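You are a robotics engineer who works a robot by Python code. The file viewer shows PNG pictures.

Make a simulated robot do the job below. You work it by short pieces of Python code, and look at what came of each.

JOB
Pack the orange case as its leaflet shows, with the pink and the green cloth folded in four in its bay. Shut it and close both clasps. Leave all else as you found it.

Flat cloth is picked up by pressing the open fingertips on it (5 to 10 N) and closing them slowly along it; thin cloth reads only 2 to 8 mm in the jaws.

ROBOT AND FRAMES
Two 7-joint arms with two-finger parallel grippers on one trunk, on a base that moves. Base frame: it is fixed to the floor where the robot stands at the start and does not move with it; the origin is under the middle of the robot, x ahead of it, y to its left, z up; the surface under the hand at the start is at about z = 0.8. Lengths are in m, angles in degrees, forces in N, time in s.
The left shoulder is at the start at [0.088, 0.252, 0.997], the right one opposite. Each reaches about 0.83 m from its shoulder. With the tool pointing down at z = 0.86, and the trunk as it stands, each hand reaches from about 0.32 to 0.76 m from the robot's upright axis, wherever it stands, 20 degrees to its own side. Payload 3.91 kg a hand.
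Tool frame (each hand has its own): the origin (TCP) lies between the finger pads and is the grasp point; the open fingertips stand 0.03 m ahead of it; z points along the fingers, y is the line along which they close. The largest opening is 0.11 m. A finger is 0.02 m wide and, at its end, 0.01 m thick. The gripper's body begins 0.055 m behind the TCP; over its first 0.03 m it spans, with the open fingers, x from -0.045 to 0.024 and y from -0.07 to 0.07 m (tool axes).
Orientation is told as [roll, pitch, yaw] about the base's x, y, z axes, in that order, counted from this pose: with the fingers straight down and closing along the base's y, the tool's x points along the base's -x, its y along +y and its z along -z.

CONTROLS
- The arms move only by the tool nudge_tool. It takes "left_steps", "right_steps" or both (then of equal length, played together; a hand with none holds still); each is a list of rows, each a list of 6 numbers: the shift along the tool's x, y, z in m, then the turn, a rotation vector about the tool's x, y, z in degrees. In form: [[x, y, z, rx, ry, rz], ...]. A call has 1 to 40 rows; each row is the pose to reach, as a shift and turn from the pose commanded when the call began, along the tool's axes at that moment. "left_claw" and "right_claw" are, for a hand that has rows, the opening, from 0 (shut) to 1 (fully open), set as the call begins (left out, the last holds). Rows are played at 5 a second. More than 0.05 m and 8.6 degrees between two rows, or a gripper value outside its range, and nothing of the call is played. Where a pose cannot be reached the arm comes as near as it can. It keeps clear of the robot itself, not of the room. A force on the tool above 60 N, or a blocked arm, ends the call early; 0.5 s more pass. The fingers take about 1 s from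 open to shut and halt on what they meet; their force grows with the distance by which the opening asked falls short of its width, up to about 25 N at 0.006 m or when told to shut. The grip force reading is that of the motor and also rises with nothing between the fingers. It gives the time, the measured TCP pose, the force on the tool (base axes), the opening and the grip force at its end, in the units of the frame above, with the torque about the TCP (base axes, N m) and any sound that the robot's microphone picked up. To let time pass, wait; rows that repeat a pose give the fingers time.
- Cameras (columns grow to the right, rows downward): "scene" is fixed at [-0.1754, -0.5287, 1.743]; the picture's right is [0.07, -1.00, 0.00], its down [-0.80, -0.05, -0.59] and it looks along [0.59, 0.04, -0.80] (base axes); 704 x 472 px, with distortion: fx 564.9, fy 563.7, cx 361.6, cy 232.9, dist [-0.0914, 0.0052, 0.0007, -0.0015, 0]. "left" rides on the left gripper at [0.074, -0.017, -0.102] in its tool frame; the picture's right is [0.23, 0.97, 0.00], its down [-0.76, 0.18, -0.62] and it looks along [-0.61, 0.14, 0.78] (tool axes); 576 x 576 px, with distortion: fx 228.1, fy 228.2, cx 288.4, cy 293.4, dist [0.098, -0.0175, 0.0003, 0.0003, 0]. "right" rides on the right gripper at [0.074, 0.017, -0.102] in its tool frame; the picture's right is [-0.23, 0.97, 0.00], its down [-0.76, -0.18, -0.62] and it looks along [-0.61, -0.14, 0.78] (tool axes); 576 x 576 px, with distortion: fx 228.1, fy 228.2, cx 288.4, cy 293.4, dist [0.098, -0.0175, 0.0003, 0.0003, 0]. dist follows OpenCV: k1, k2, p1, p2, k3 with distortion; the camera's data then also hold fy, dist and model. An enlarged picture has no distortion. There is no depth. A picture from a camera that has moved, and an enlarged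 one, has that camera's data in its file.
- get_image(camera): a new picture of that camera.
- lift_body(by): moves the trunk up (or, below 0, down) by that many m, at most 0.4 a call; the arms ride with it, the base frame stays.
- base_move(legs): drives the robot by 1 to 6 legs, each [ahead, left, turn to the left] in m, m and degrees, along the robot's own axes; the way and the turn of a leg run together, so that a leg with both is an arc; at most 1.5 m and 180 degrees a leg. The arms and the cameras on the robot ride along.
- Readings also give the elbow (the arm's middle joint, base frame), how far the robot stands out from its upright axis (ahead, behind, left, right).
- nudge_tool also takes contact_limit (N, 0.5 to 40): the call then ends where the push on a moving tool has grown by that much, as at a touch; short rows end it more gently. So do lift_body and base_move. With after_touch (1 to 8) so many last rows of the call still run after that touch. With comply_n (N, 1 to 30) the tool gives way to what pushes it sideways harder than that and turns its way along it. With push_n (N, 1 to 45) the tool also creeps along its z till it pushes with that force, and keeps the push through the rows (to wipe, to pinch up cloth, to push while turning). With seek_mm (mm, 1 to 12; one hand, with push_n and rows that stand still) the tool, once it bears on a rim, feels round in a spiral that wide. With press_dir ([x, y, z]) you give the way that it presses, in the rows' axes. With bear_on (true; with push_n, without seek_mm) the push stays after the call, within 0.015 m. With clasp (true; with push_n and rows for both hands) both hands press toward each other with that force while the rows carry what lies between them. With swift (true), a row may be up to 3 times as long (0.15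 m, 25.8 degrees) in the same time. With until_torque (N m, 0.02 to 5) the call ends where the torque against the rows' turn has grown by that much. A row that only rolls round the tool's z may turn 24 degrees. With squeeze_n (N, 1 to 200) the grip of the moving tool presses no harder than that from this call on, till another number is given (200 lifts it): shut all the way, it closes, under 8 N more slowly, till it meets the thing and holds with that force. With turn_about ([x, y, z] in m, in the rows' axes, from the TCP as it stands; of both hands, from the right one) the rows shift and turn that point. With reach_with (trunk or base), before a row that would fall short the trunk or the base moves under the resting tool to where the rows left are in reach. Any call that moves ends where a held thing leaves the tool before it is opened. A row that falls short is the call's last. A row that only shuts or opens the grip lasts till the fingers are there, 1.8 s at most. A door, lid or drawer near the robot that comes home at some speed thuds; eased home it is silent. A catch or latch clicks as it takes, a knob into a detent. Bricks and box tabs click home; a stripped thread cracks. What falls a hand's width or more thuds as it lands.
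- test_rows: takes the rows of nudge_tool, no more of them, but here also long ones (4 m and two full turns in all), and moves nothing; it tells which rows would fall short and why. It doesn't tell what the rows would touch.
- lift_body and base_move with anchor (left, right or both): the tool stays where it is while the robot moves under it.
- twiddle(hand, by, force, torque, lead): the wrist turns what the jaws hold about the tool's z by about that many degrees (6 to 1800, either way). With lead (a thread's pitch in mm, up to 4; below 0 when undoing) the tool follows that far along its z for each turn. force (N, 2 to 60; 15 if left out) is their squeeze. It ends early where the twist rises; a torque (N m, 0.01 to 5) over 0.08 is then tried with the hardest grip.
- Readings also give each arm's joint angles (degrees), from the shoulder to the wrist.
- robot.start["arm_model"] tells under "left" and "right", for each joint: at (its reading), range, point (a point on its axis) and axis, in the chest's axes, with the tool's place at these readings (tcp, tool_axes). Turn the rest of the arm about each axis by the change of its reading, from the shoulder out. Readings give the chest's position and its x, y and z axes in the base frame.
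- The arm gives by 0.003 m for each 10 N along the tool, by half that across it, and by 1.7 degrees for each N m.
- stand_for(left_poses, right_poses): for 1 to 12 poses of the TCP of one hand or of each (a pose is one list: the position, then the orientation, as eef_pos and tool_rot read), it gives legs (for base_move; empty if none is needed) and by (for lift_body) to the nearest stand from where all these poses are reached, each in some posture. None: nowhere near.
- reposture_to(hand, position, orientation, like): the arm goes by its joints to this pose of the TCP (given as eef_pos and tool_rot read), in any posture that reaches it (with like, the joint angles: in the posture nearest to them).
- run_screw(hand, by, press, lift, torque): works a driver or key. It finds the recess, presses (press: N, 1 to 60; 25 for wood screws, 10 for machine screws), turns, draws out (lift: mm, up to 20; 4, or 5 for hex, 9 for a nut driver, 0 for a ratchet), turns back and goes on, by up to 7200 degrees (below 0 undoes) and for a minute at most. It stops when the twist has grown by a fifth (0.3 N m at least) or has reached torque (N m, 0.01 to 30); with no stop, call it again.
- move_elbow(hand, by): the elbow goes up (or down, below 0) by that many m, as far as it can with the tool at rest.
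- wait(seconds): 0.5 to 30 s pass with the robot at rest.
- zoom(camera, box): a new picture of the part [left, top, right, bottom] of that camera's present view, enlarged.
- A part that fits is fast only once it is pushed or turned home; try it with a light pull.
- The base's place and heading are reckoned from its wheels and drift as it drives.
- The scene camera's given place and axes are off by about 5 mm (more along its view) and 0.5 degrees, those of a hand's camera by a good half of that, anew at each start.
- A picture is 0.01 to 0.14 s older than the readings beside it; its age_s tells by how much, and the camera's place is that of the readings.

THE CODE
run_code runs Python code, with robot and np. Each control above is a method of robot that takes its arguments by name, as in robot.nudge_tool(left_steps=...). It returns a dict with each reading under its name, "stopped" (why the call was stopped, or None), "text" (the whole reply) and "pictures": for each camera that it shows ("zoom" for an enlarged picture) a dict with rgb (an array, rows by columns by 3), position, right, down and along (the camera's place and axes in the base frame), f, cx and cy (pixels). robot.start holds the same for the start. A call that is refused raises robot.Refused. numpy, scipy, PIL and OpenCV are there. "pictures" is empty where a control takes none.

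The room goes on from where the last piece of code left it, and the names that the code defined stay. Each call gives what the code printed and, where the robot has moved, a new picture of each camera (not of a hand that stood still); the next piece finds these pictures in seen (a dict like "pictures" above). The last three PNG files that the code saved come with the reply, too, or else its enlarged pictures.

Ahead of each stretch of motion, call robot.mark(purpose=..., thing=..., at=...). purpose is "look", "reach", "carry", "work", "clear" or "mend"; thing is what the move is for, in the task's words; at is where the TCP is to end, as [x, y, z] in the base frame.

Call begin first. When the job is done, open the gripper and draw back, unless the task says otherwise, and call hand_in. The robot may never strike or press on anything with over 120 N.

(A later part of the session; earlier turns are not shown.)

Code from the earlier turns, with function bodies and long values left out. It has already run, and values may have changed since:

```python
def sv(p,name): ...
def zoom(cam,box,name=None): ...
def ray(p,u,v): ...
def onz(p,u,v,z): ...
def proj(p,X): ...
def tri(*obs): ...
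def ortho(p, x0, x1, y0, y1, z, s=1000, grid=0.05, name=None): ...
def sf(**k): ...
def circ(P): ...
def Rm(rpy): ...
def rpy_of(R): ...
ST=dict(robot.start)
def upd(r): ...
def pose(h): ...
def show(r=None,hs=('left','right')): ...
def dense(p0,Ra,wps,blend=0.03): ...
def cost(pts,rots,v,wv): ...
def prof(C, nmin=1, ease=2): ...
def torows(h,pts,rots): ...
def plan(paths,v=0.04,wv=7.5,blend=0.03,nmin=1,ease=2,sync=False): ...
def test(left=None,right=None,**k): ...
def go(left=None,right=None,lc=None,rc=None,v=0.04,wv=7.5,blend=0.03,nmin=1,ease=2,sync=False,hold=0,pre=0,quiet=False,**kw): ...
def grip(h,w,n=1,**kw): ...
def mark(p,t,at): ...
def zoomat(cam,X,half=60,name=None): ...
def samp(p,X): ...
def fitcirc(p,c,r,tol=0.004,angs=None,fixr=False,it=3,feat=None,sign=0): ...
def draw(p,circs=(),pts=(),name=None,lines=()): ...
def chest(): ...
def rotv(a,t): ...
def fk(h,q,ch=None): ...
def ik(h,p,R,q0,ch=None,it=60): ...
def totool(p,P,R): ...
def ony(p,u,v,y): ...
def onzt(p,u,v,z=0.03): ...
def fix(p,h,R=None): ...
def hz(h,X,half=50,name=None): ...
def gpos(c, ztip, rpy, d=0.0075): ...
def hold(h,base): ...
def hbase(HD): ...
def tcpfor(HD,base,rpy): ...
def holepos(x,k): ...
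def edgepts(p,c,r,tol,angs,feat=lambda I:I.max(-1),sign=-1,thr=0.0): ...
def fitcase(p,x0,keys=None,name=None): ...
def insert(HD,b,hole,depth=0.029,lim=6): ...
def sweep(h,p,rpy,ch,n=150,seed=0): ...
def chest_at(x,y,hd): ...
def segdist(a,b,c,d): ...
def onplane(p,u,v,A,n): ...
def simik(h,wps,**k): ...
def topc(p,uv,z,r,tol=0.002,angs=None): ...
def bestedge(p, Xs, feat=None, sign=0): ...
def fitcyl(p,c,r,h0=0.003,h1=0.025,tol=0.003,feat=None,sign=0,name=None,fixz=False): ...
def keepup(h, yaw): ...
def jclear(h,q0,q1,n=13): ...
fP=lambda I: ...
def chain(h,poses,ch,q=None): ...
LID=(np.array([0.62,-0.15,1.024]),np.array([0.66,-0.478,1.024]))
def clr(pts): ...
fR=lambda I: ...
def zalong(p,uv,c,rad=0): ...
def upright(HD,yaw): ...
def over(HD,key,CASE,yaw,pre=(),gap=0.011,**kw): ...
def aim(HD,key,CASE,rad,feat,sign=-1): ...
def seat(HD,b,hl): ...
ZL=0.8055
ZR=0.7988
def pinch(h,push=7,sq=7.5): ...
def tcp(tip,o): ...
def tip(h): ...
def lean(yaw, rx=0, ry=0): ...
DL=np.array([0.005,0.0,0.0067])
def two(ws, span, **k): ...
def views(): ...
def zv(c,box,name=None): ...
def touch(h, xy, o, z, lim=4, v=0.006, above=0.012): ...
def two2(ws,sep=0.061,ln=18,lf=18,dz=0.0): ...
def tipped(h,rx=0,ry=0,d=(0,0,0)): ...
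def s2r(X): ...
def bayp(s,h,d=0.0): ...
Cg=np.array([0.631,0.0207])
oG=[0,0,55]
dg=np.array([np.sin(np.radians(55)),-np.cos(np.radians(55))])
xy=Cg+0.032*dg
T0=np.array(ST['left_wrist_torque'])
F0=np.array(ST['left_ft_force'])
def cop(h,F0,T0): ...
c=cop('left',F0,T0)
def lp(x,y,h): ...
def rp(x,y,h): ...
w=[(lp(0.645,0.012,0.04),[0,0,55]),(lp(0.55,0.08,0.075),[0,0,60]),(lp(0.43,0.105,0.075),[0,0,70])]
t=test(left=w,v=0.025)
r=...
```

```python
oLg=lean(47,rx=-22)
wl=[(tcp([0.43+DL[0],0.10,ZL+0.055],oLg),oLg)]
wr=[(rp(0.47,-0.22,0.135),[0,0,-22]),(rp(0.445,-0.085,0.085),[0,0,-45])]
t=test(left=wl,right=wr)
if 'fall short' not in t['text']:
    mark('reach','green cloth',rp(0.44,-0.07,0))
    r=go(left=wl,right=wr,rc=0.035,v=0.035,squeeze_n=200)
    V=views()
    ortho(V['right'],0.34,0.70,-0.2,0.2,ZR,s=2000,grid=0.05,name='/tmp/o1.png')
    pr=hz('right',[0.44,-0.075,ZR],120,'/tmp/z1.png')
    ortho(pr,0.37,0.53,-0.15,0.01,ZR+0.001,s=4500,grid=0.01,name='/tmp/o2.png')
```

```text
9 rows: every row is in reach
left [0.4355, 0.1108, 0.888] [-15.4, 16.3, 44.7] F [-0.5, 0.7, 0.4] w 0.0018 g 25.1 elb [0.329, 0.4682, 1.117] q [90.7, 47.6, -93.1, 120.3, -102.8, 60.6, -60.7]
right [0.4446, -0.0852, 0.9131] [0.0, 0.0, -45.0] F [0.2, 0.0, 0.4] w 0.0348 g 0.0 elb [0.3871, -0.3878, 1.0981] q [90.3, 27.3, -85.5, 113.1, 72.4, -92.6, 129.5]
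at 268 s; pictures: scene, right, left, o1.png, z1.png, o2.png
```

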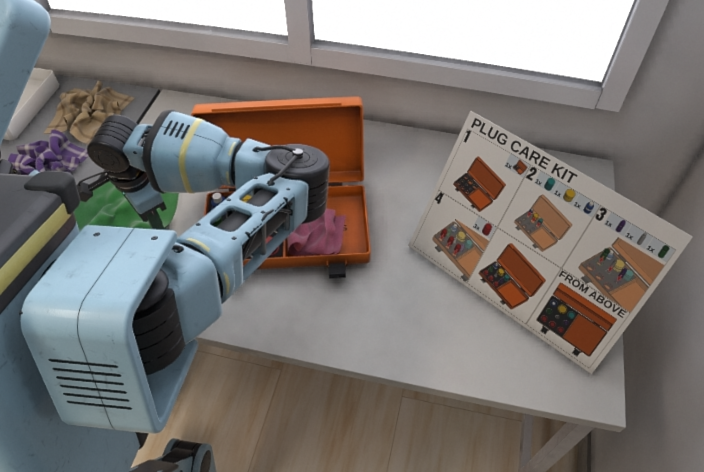

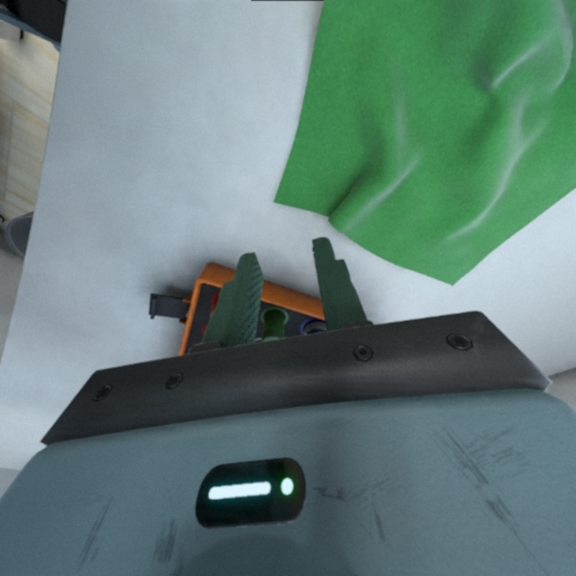

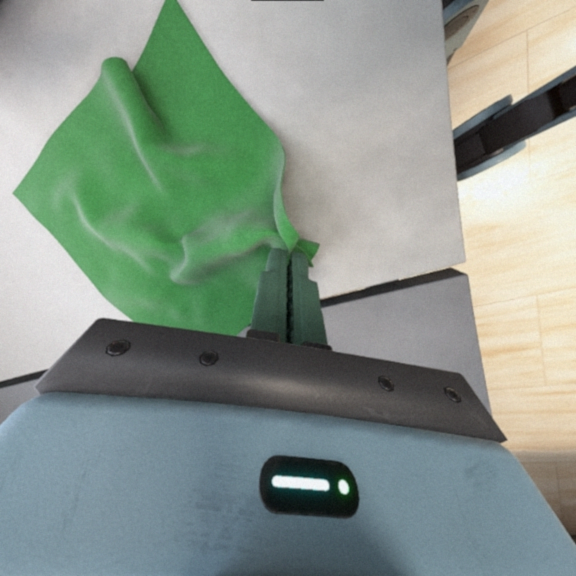

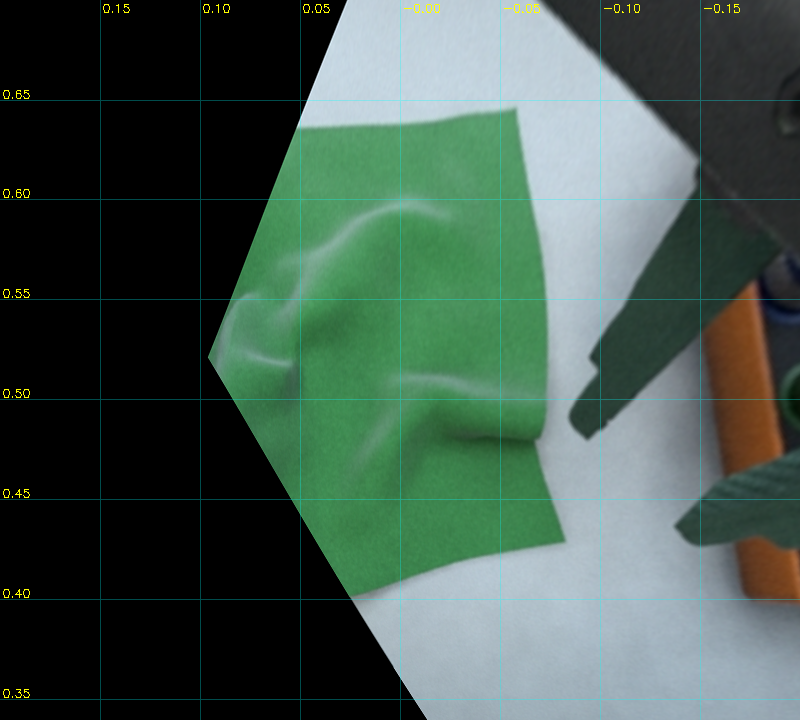

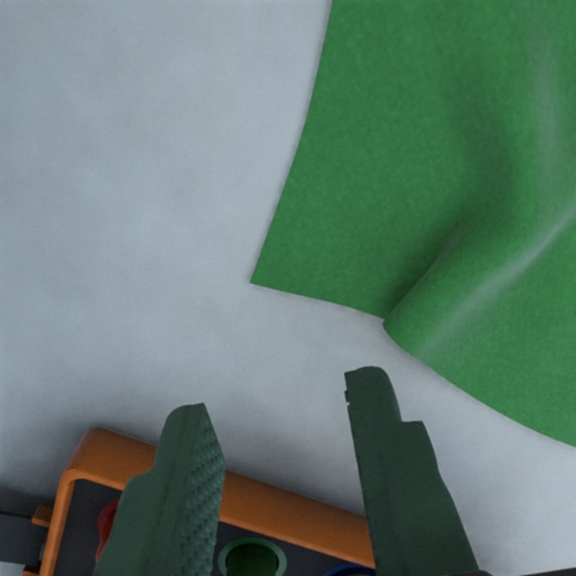

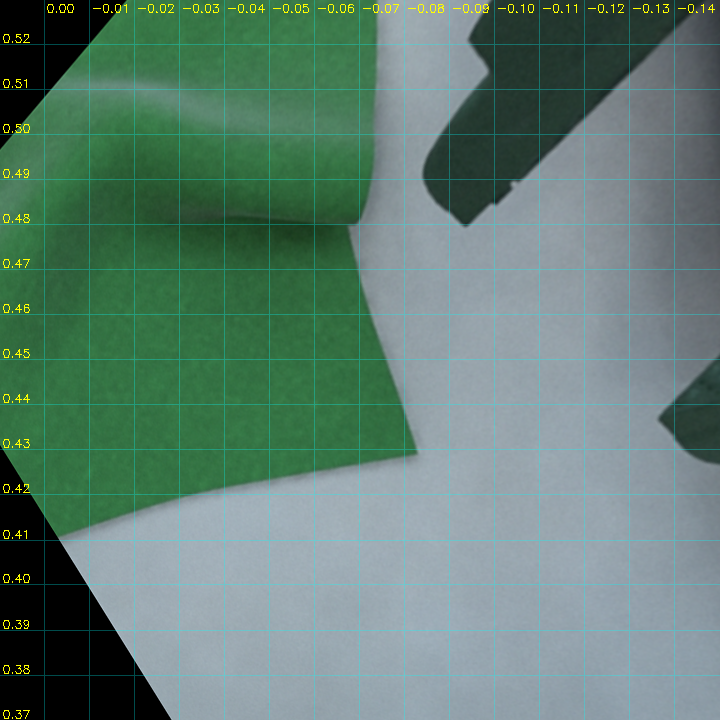

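```python
oRg=[0,0,-31]; dR=np.array([0.515,0.857]); xyR=np.array([0.429,-0.083])+0.031*dR
oLg=lean(47,rx=-24)
wl=[(tcp([0.432+DL[0],0.090,ZL+0.04],oLg),oLg)]
wr=[(rp(*xyR,0.016),oRg)]
t=test(left=wl,right=wr)
if 'fall short' not in t['text']:
    mark('reach','green cloth',rp(*xyR,0))
    r=go(left=wl,right=wr,v=0.025)
    F0=np.array(ST['right_ft_force']);T0=np.array(ST['right_wrist_torque'])
    r=touch('right',xyR,oRg,ZR)
    r=upd(robot.nudge_tool(right_steps=[[0.]*6]*2,push_n=7)); show(r,['right'])
    c=cop('right',F0,T0)
    pr=zv('right',[190,160,390,360],'/tmp/z1.png')
```

```text
4 rows: every row is in reach
left [0.4369, 0.1027, 0.8736] [-16.9, 17.1, 44.4] F [-0.9, 0.0, 0.7] w 0.0018 g 25.1 elb [0.33, 0.463, 1.107] q [88.6, 46.5, -93.4, 118.9, -104.9, 58.0, -60.9]
right [0.445, -0.056, 0.8459] [-0.3, 0.1, -31.2] F [0.4, 0.0, 0.5] w 0.0348 g 0.1 elb [0.3869, -0.3569, 1.067] q [85.5, 21.6, -90.9, 104.8, 65.9, -86.7, 115.1]
STOPPED: stopped in row 6 (right hand): the force on the tool changed by as much as was asked; the commanded pose now lies on the row's line, as far along as the tool got
right [0.4457, -0.0563, 0.8299] [0.4, 0.0, -30.7] F [0.4, 0.1, 1.2] w 0.0348 g 0.0 elb [0.3841, -0.3571, 1.0622] q [84.7, 21.7, -92.5, 103.7, 64.4, -84.2, 114.4]
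right [0.4454, -0.0561, 0.8296] [0.4, -0.1, -30.7] F [0.0, -0.1, 7.5] w 0.0348 g 0.3 elb [0.3841, -0.3571, 1.0622] q [84.6, 21.6, -92.5, 103.6, 64.3, -84.1, 114.4]
dF [-0.4 -0.1  7. ] dT [-0.16  0.1   0.  ] cop tool x,y [-0.0006 -0.0257]
at 272 s; pictures: scene, right, left, z1.png
```

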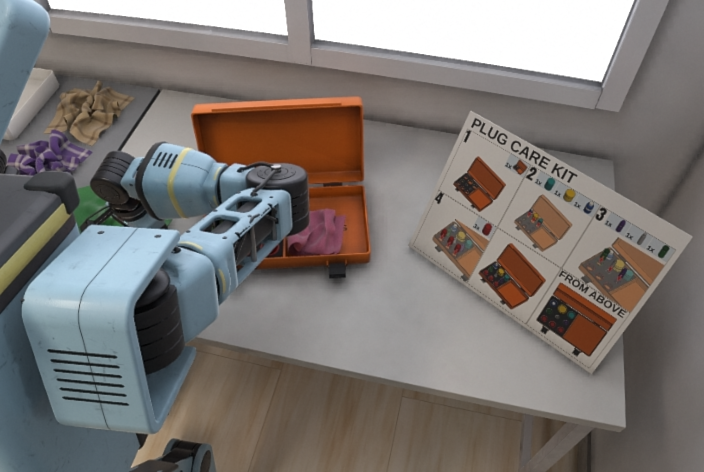

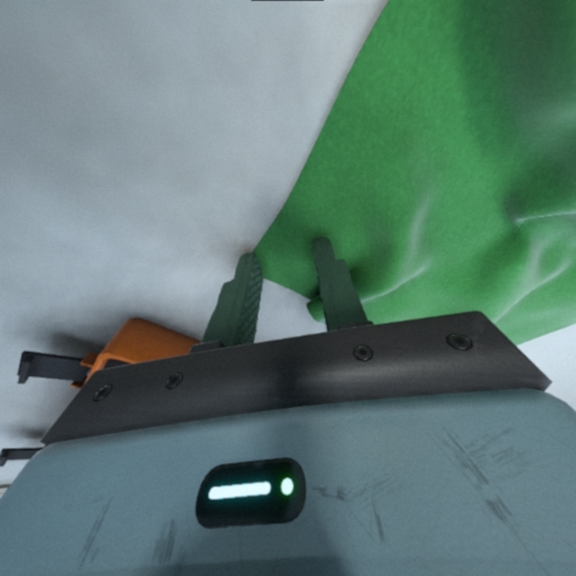

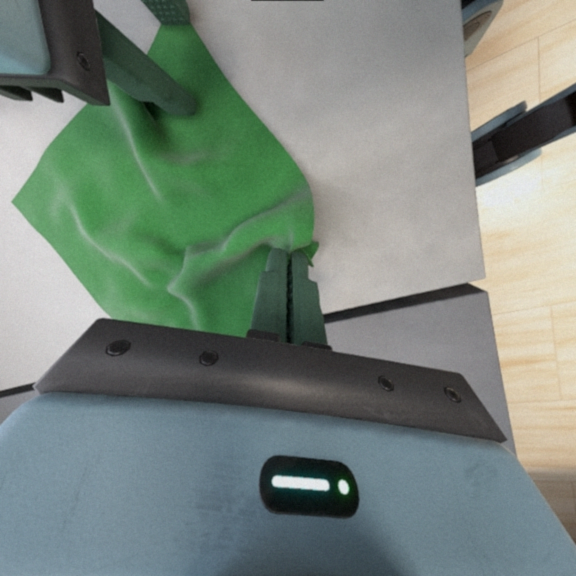

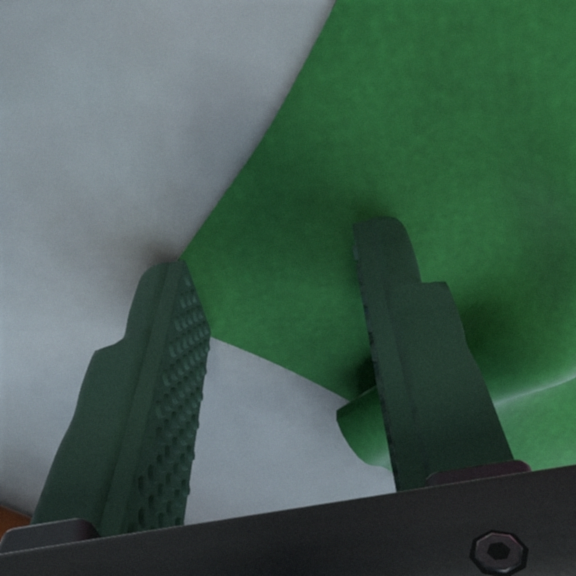

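```python
def level(h,F0,T0,half,push=8,tgt=0.0,n=3):
    for i in range(n):
        c=cop(h,F0,T0); e=c[1]-tgt
        if abs(e)<0.008: return True
        a=float(np.clip(-e*43,-1.1,1.1))
        r=upd(robot.nudge_tool(**{h+'_steps':[[0,0,0,a,0,0]]*2},push_n=push,turn_about=[0,0,0.03])); show(r,[h])
    return abs(cop(h,F0,T0)[1]-tgt)<0.01
if level('right',F0,T0,0.022):
    r=upd(robot.nudge_tool(right_steps=[[0.]*6]*4,right_claw=0.0,push_n=8,squeeze_n=7.5)); show(r,['right'])
pr=zv('right',[190,160,390,360],'/tmp/z1.png')
```

```text
dF [-0.4 -0.1  7. ] dT [-0.16  0.1   0.  ] cop tool x,y [-0.0006 -0.0257]
right [0.4458, -0.0554, 0.8295] [-0.7, -0.3, -30.7] F [-0.4, -0.9, 7.4] w 0.0346 g 0.0 elb [0.3859, -0.352, 1.0619] q [84.8, 20.9, -92.6, 102.8, 64.8, -85.1, 114.3]
dF [-0.8 -0.9  6.9] dT [ 0.11 -0.03 -0.01] cop tool x,y [0.0034 0.0211]
right [0.4458, -0.0559, 0.8294] [-0.1, 0.0, -30.7] F [-0.5, -0.2, 7.7] w 0.0348 g 0.0 elb [0.3851, -0.3551, 1.0622] q [84.6, 21.3, -92.4, 103.2, 64.6, -84.5, 114.1]
dF [-0.9 -0.2  7.2] dT [-0.06  0.09 -0.01] cop tool x,y [ 0.0037 -0.0109]
right [0.4457, -0.0558, 0.8295] [-0.1, 0.0, -30.7] F [-0.2, 1.1, 7.4] w 0.0346 g 0.0 elb [0.3851, -0.3551, 1.0622] q [84.6, 21.4, -92.4, 103.2, 64.6, -84.5, 114.1]
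dF [-0.6  1.1  6.9] dT [-0.04  0.08 -0.01] cop tool x,y [ 0.0023 -0.0137]
at 274 s; pictures: scene, z1.png
```

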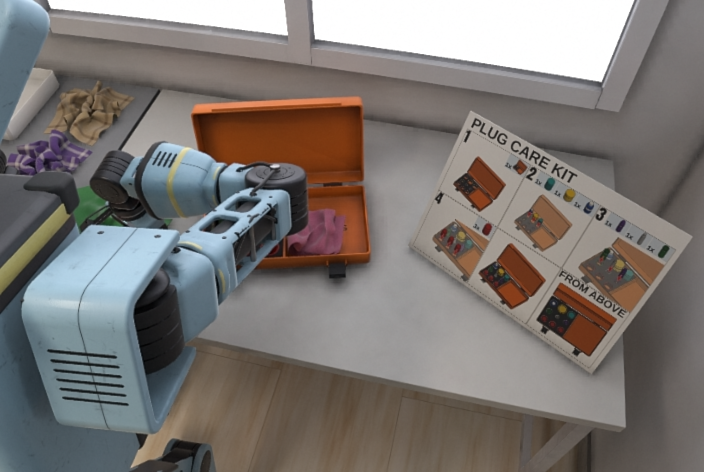

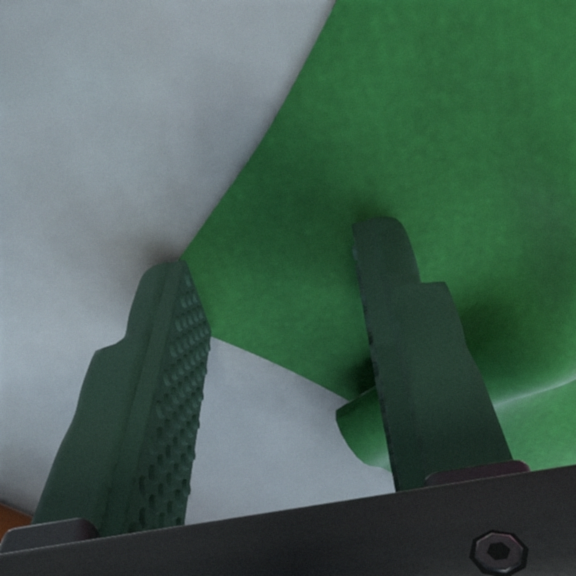

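```python
r=upd(robot.nudge_tool(right_steps=[[0,0,0,0.25,0,0]]*4,right_claw=0.0,push_n=8,squeeze_n=7.5)); show(r,['right'])
pr=zv('right',[190,160,390,360],'/tmp/z1.png')
print(LID)
```

```text
right [0.4458, -0.0556, 0.8294] [-0.5, -0.4, -30.7] F [1.0, 0.1, 8.4] w 0.0187 g 0.6 elb [0.385, -0.353, 1.062] q [84.7, 21.0, -92.5, 103.0, 64.5, -85.1, 114.3]
(array([ 0.62 , -0.15 ,  1.024]), array([ 0.66 , -0.478,  1.024]))
at 275 s; pictures: scene, right, z1.png
```

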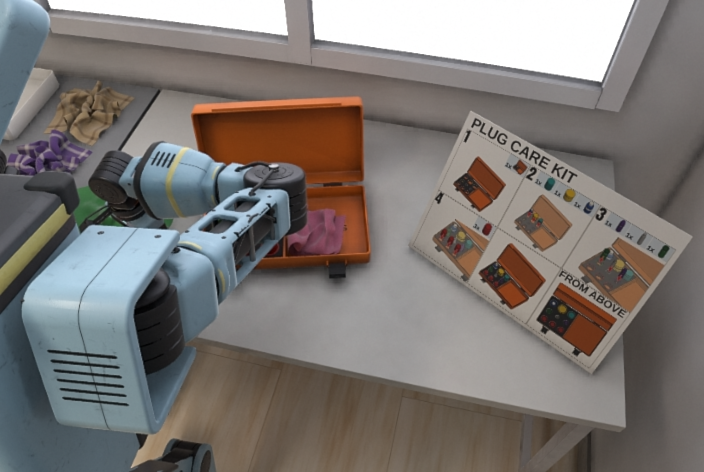

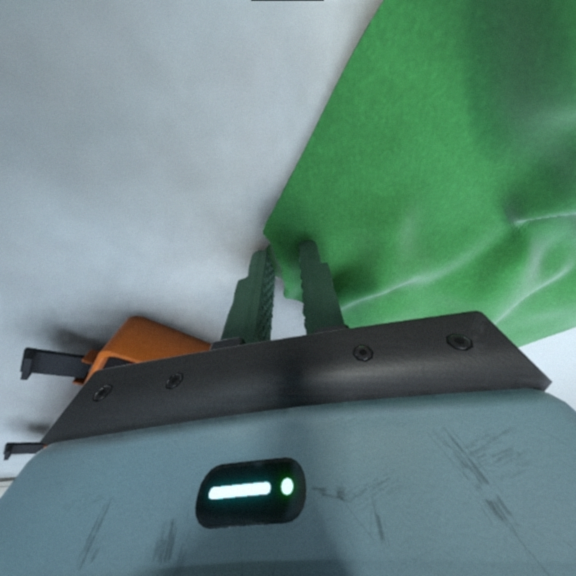

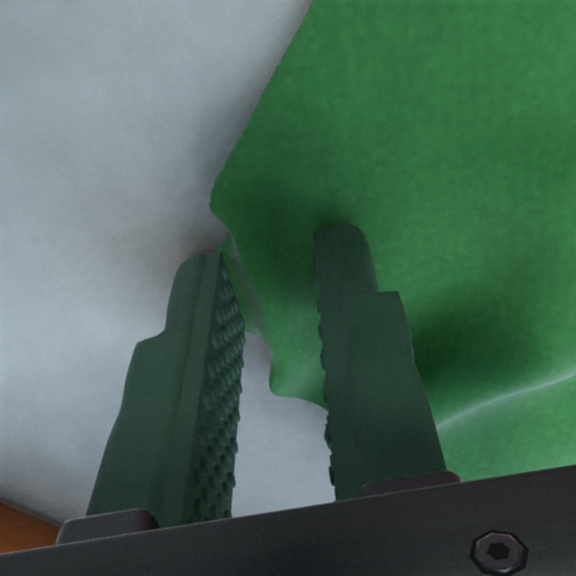

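```python
r=upd(robot.nudge_tool(right_steps=[[0.]*6]*3,right_claw=0.0,push_n=8,squeeze_n=7.5)); show(r,['right'])
pr=zv('right',[190,160,390,360],'/tmp/z1.png')
oL=lean(45,rx=-14); oRr=lean(-45,rx=14)
for ws in ([(0.44,0.015,0.05),(0.44,0.012,0.16),(0.40,0.012,0.255),(0.35,0.012,0.25)],[(0.44,0.015,0.05),(0.44,0.012,0.16),(0.40,0.012,0.255),(0.35,0.012,0.25),(0.375,0.012,0.21),(0.45,0.012,0.17),(0.53,0.012,0.105)]):
    t=test(**two(ws,0.166),sync=True)
```

```text
right [0.446, -0.056, 0.8294] [-0.6, 0.2, -30.7] F [-0.2, -1.2, 9.8] w 0.0026 g 16.4 elb [0.3849, -0.354, 1.0609] q [84.6, 21.1, -92.2, 102.7, 65.0, -85.0, 113.9]
12 rows: every row is in reach
17 rows: every row is in reach
at 276 s; pictures: scene, right, z1.png
```

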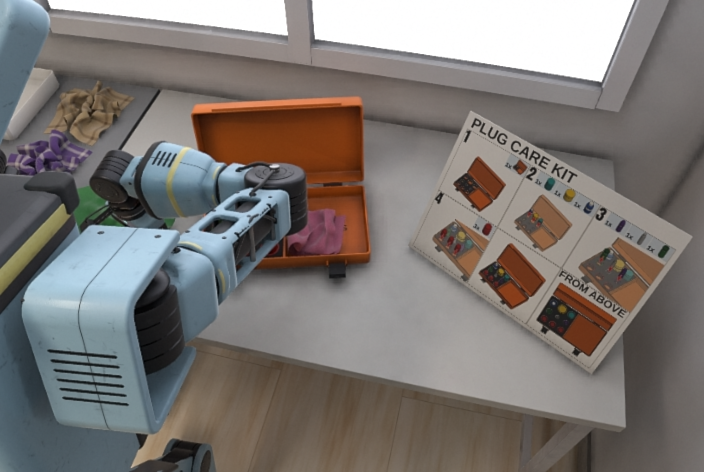

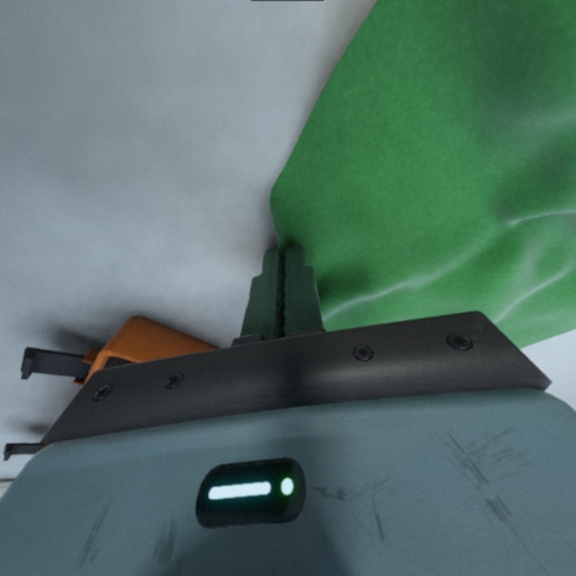

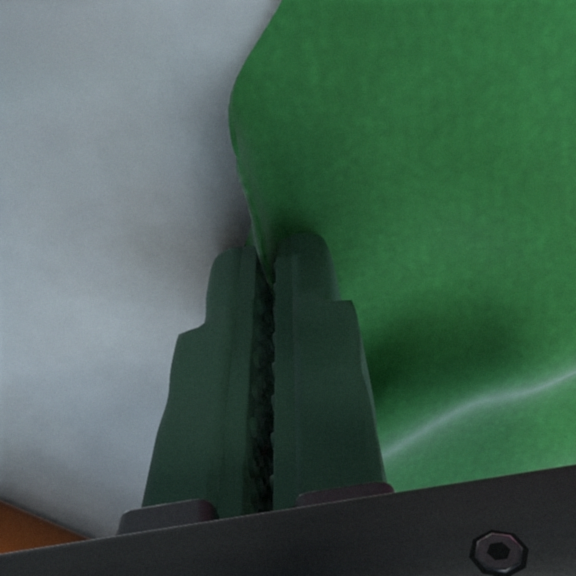

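```python
mark('work','green cloth',rp(0.36,-0.07,0.25))
ws=[(0.445,0.015,0.055),(0.445,0.012,0.16),(0.41,0.010,0.25),(0.362,0.010,0.252)]
r=go(**two(ws,[0.156,0.164,0.166,0.166]),sync=True,v=0.025,lc=0,rc=0,squeeze_n=200)
V=views()
```

```text
left [0.3673, 0.1003, 1.0872] [-9.9, 9.7, 44.1] F [-0.5, 0.2, 0.2] w 0.0018 g 25.3 elb [0.3561, 0.4508, 1.224] q [113.9, 43.7, -78.6, 135.8, -78.4, 83.9, -41.6]
right [0.3596, -0.0803, 1.0763] [9.9, 9.5, -44.2] F [0.7, -0.1, 0.4] w 0.0026 g 17.2 elb [0.3879, -0.4171, 1.166] q [101.1, 32.5, -68.2, 134.5, 94.0, -94.0, 146.0]
at 281 s; pictures: scene, right, left
```

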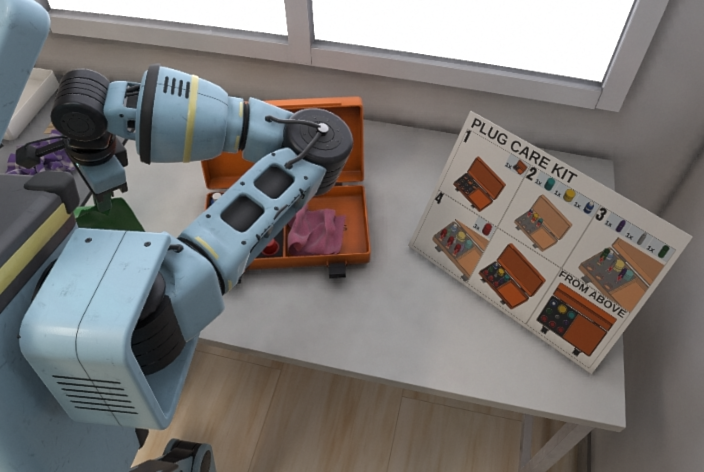

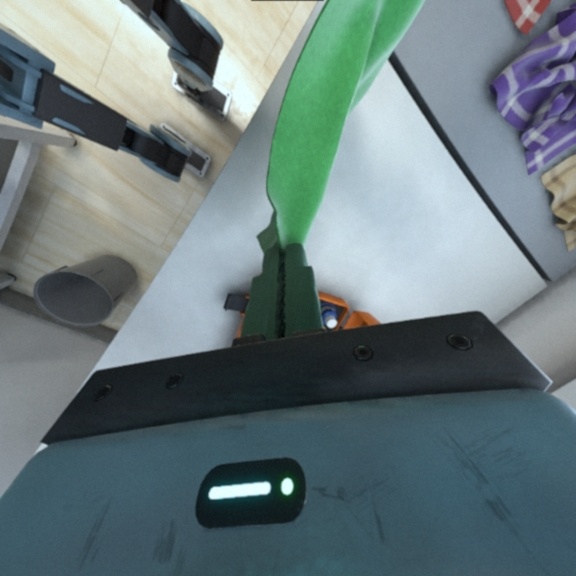

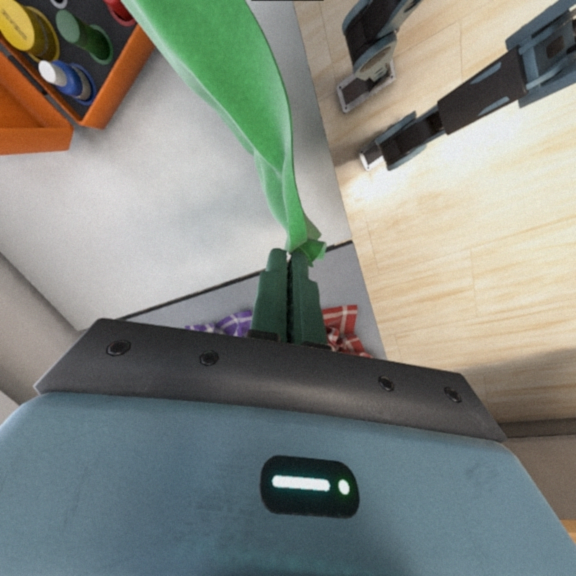

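```python
ws=[(0.385,0.010,0.216),(0.455,0.010,0.174),(0.532,0.010,0.108)]
t=test(**two(ws,0.166),sync=True,v=0.02)
ch=None
if 'fall short' not in t['text']:
    mark('work','green cloth',rp(0.532,-0.075,0.108))
    r=go(**two(ws,0.166),sync=True,v=0.02)
    V=views()
    ortho(V['right'],0.30,0.62,-0.18,0.2,ZR,s=2000,grid=0.05,name='/tmp/o1.png')
    ortho(V['left'],0.30,0.62,-0.18,0.2,ZR,s=2000,grid=0.05,name='/tmp/o2.png')
```

```text
14 rows: every row is in reach
left [0.5371, 0.1001, 0.9419] [-9.9, 10.0, 44.2] F [-0.5, 0.0, 0.3] w 0.0018 g 24.9 elb [0.3802, 0.411, 1.1492] q [99.4, 35.4, -89.1, 99.8, -92.7, 74.0, -71.3]
right [0.5326, -0.0793, 0.9355] [10.2, 9.8, -44.0] F [0.3, 0.0, 0.4] w 0.0026 g 17.0 elb [0.383, -0.3951, 1.0979] q [88.8, 28.5, -76.3, 98.0, 78.0, -82.7, 111.1]
at 285 s; pictures: scene, right, left, o1.png, o2.png
```

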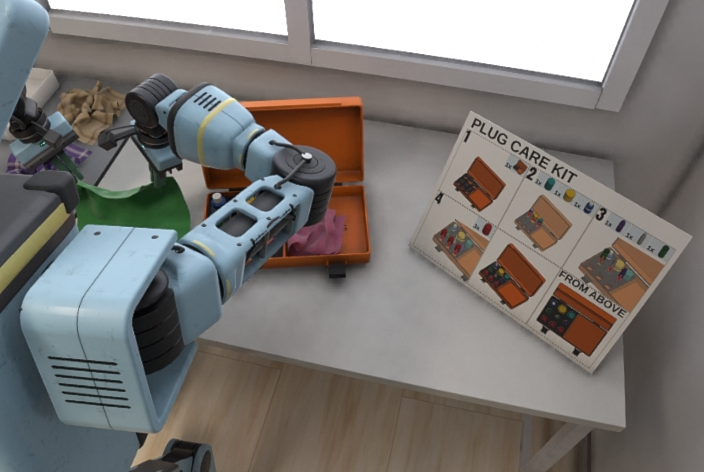

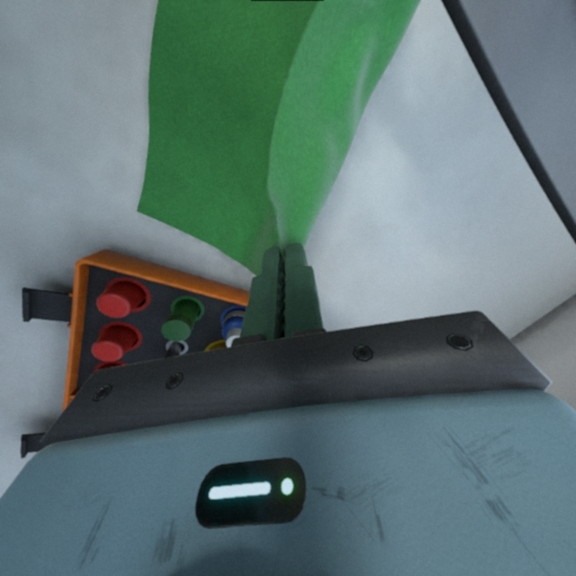

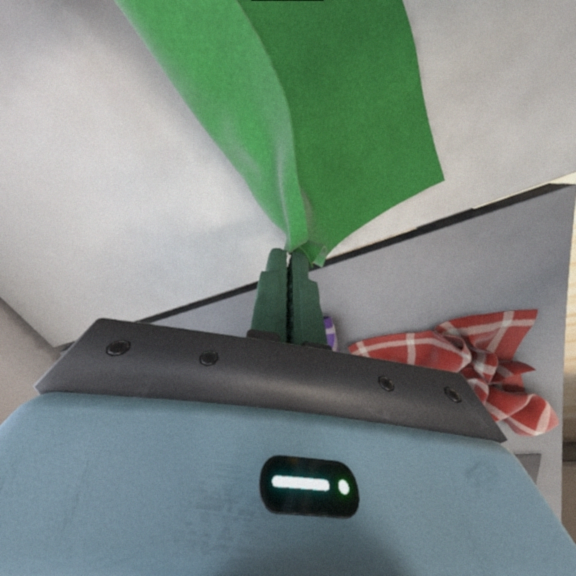

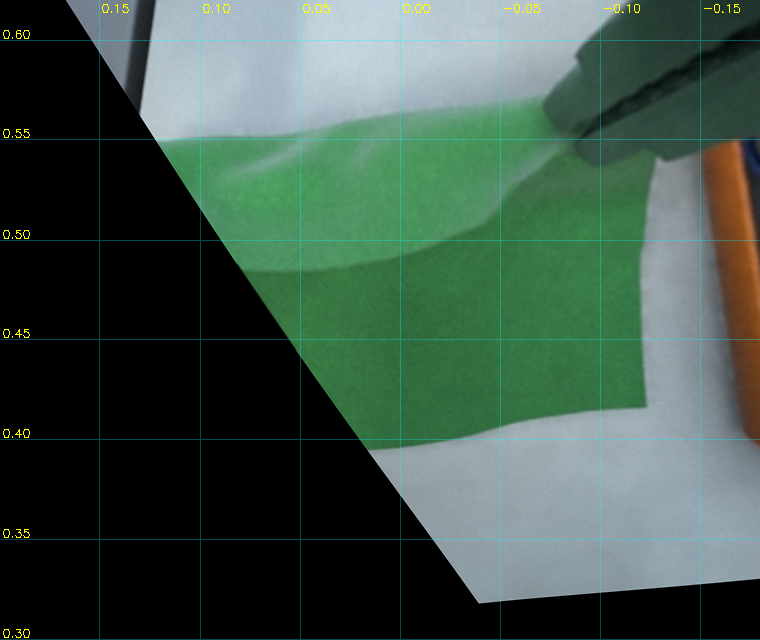

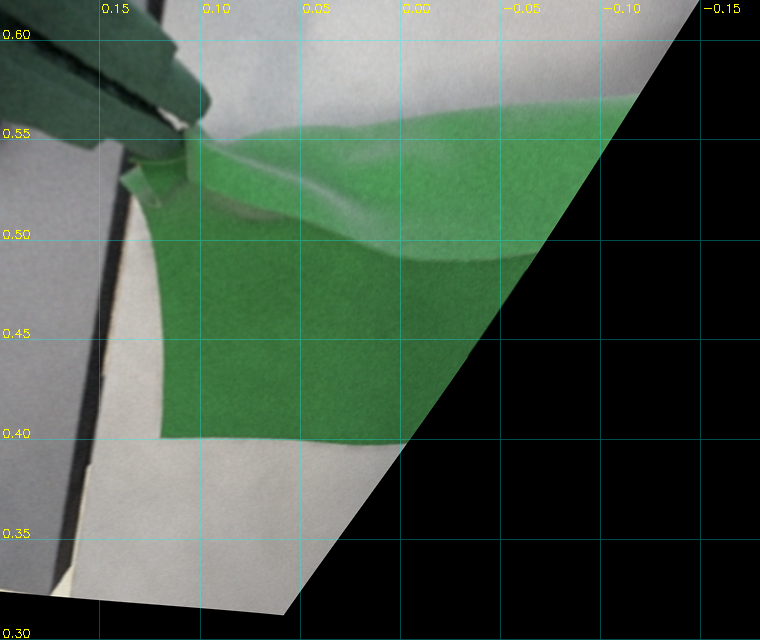

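```python
ws=[(0.505,0.006,0.088,1),(0.468,0.002,0.060,2.5),(0.447,-0.001,0.030,3.5),(0.4455,-0.001,0.015,3.5)]
sp=[0.168,0.170,0.172,0.172]
t=test(**two(ws,sp),sync=True,v=0.014,blend=0.015)
if 'fall short' not in t['text']:
    mark('work','green cloth',rp(0.45,-0.087,0.015))
    r=go(**two(ws,sp),sync=True,v=0.014,blend=0.015)
    V=views()
    ortho(V['right'],0.36,0.58,-0.15,0.15,ZR+0.003,s=2600,grid=0.02,name='/tmp/o1.png')
    ortho(V['left'],0.36,0.58,-0.15,0.15,ZR+0.003,s=2600,grid=0.02,name='/tmp/o2.png')
```

```text
12 rows: every row is in reach
left [0.4441, 0.0917, 0.8495] [-10.1, 9.8, 47.5] F [-0.7, 0.1, 0.5] w 0.0018 g 24.9 elb [0.357, 0.4271, 1.099] q [89.6, 38.8, -96.3, 114.7, -110.6, 65.9, -53.1]
right [0.4513, -0.0939, 0.8427] [10.0, 10.0, -40.9] F [0.2, 0.0, 0.8] w 0.0026 g 17.0 elb [0.3458, -0.4281, 1.055] q [79.6, 35.0, -84.2, 110.2, 67.6, -74.1, 115.4]
at 288 s; pictures: scene, right, left, o1.png, o2.png
```

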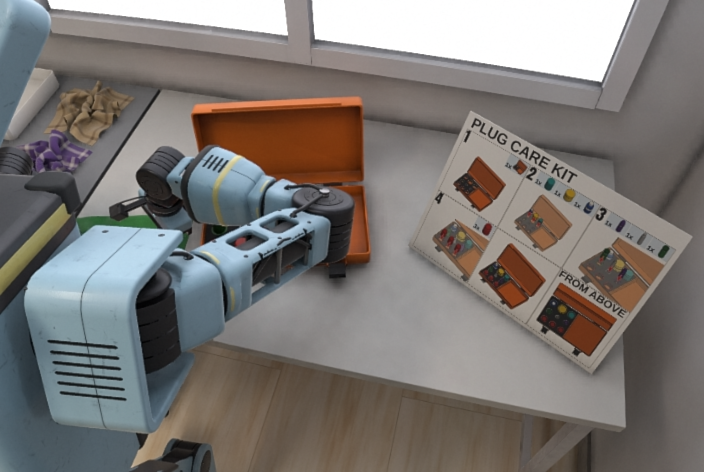

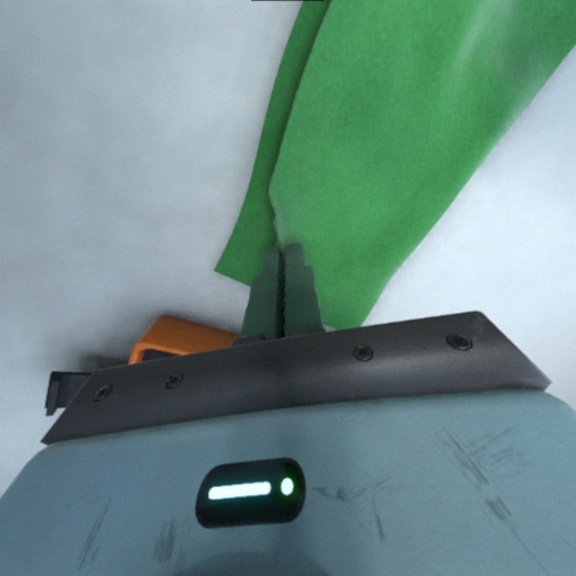

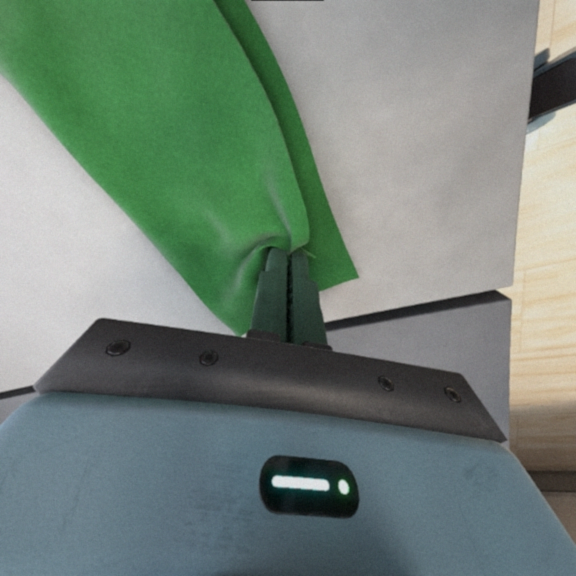

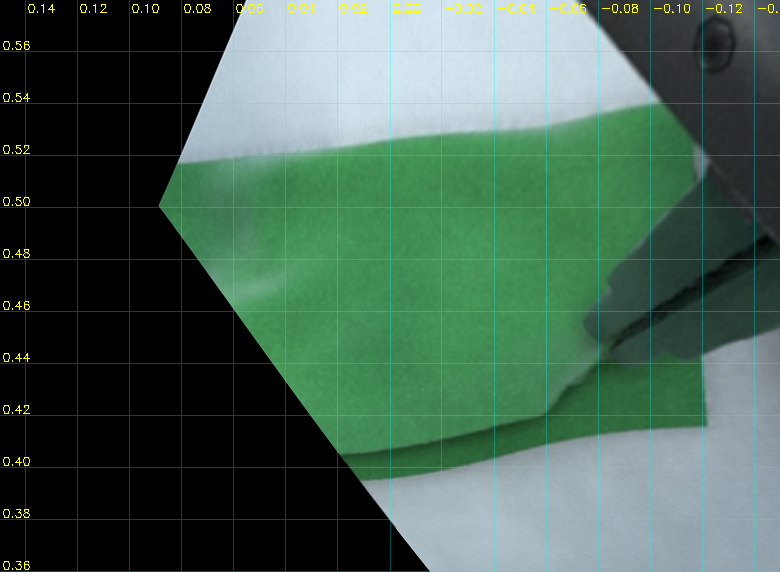

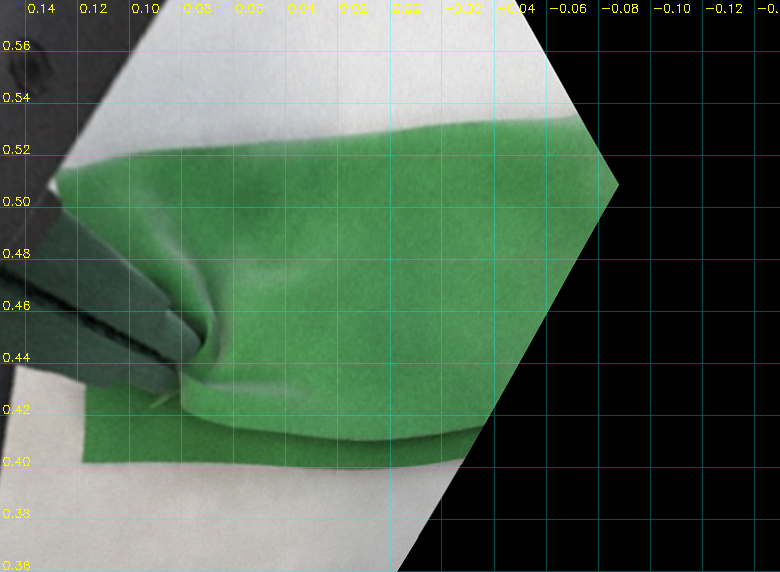

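```python
pl=zv('left',[225,185,375,335],'/tmp/z1.png')
pr=zv('right',[200,170,350,320],'/tmp/z2.png')
# can each hand stand upright while the other leans?
tl=tip('left');tr=tip('right')
for a,b in((0,14),(0,24),(14,0),(24,0),(0,0)):
    o1=lean(48,rx=-a);o2=lean(-41,rx=b)
    print(a,b,end=' ');t=test(left=[(tcp(tl,o1),o1)],right=[(tcp(tr,o2),o2)])
```

```text
0 14 4 rows: every row is in reach
0 24 4 rows: every row is in reach
14 0 4 rows: every row is in reach
24 0 4 rows: every row is in reach
0 0 4 rows: every row is in reach
at 288 s; pictures: scene, z1.png, z2.png
```

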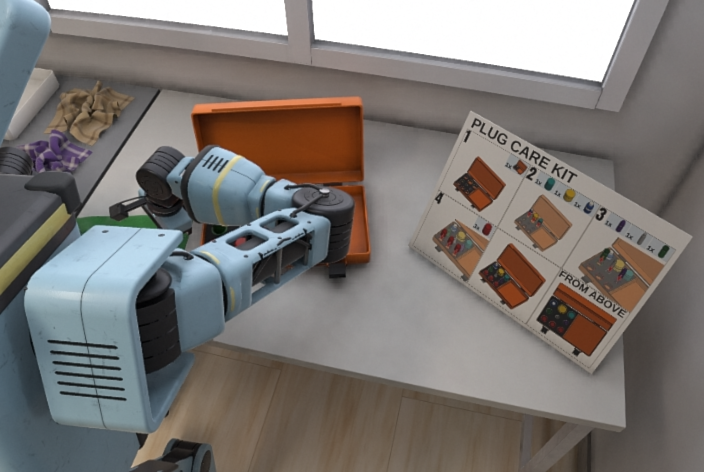

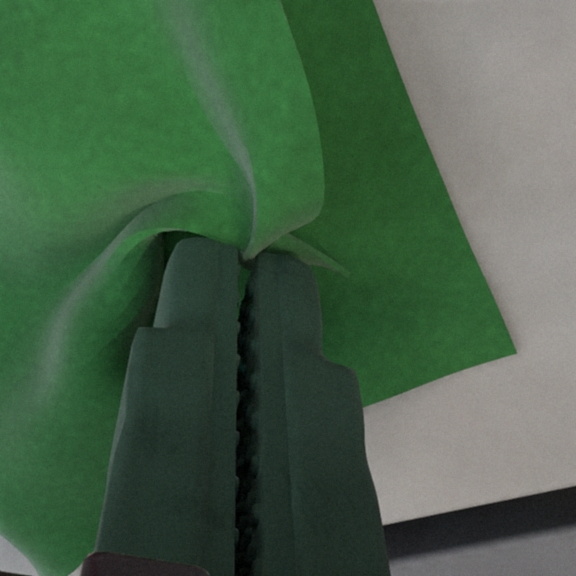

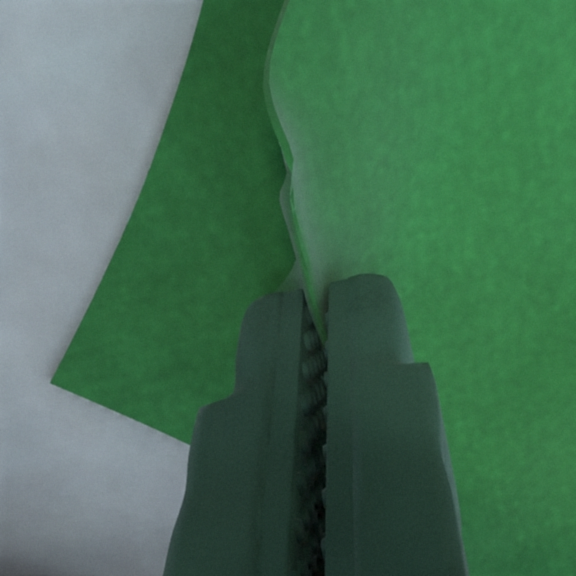

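```python
mark('work','green cloth',rp(0.45,-0.087,0.008))
ws=[(0.437,-0.001,0.016,3.5),(0.4415,-0.001,0.010,3.5),(0.447,-0.001,0.0075,3.5)]
r=go(**two(ws,[0.177,0.175,0.172]),sync=True,v=0.005,blend=0.003,ease=1)
mark('clear','green cloth',rp(0.44,-0.10,0.06))
r=go(**two([(0.4385,-0.001,0.0095,3.5)],0.190),sync=True,v=0.006,ease=1,lc=0.03,rc=0.03,hold=1)
V=views()
pl=zv('left',[205,165,405,365],'/tmp/z1.png')
pr=zv('right',[180,150,380,350],'/tmp/z2.png')
```

```text
left [0.4467, 0.0916, 0.842] [-10.1, 9.8, 47.5] F [-0.6, 0.1, 1.0] w 0.0018 g 24.7 elb [0.356, 0.426, 1.096] q [88.9, 38.5, -96.5, 113.5, -111.1, 65.2, -53.9]
right [0.4527, -0.0944, 0.8357] [10.1, 10.1, -40.3] F [0.1, 0.0, 0.5] w 0.0026 g 16.5 elb [0.3449, -0.427, 1.0518] q [78.8, 34.8, -84.3, 109.1, 67.3, -73.5, 114.0]
left [0.4372, 0.1013, 0.8445] [-10.2, 9.8, 47.5] F [-0.6, 0.2, 0.5] w 0.0299 g 0.1 elb [0.3489, 0.436, 1.097] q [88.7, 40.6, -96.6, 116.2, -111.7, 65.4, -53.3]
right [0.4447, -0.1029, 0.8375] [9.8, 9.7, -40.8] F [0.4, 0.1, 0.4] w 0.0296 g 0.0 elb [0.3401, -0.4361, 1.053] q [78.5, 36.4, -84.4, 111.5, 66.5, -74.0, 115.3]
at 291 s; pictures: scene, right, left, z1.png, z2.png
```

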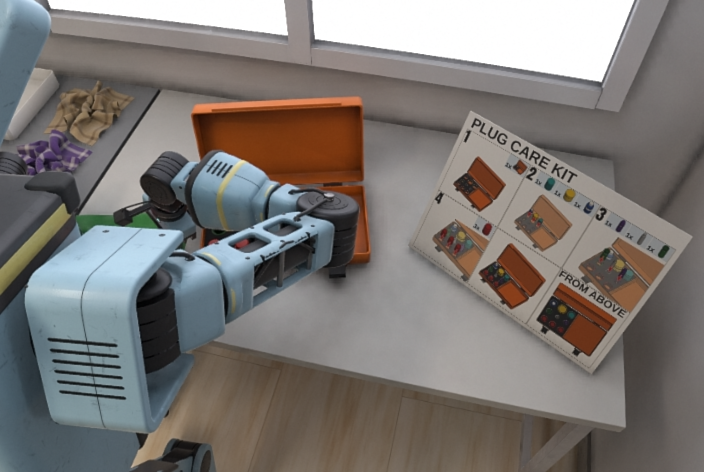

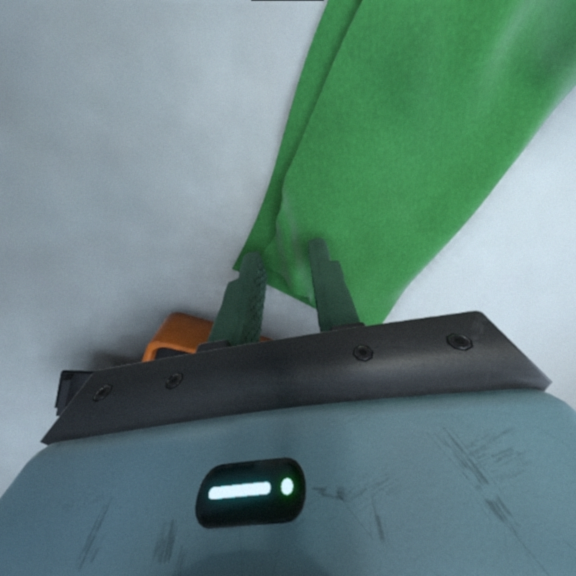

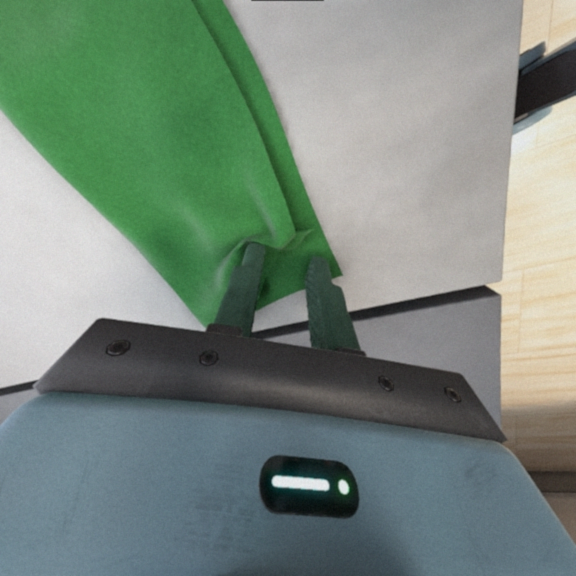

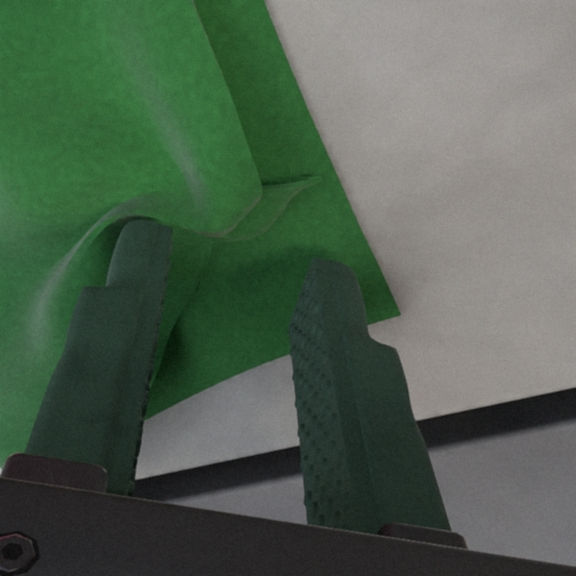

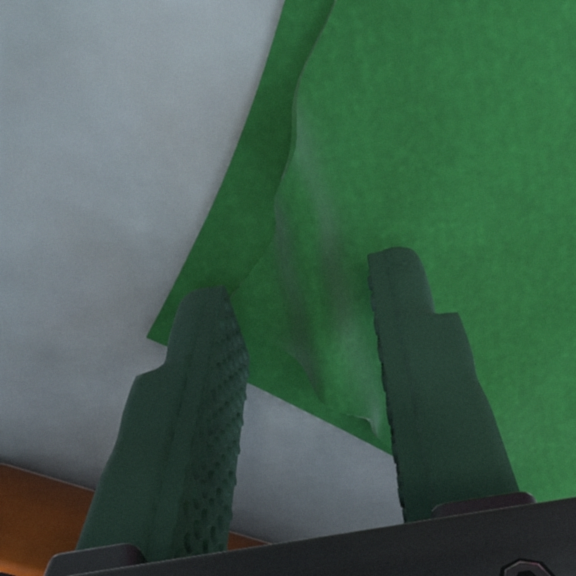

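```python
o1=lean(55,rx=-14); o2=lean(-15,rx=6)
wl=[tipped('left',d=(0,0.002,0.025)),(tcp([0.445,0.105,ZL+0.07],o1),o1)]
wr=[tipped('right',d=(0,-0.002,0.025)),(tcp([0.44,-0.075,ZR+0.085],o2),o2)]
r=go(left=wl,right=wr,v=0.02,blend=0.01)
V=views()
ortho(V['right'],0.36,0.58,-0.15,0.15,ZR+0.003,s=2600,grid=0.02,name='/tmp/o1.png')
ortho(V['left'],0.36,0.58,-0.15,0.15,ZR+0.003,s=2600,grid=0.02,name='/tmp/o2.png')
pl=hz('left',[0.44,0.085,ZL],70,'/tmp/z1.png')
```

```text
left [0.4456, 0.1122, 0.9045] [-7.7, 11.4, 54.6] F [-0.5, 0.2, 0.6] w 0.0296 g 0.1 elb [0.3501, 0.4479, 1.1292] q [94.6, 43.2, -92.7, 119.0, -102.5, 70.7, -48.3]
right [0.4395, -0.0784, 0.9137] [5.8, 1.3, -14.9] F [0.5, 0.1, 0.2] w 0.0296 g 0.1 elb [0.3819, -0.4009, 1.1001] q [90.3, 29.7, -85.7, 115.5, 72.8, -86.3, 99.6]
at 293 s; pictures: scene, right, left, o1.png, o2.png, z1.png
```

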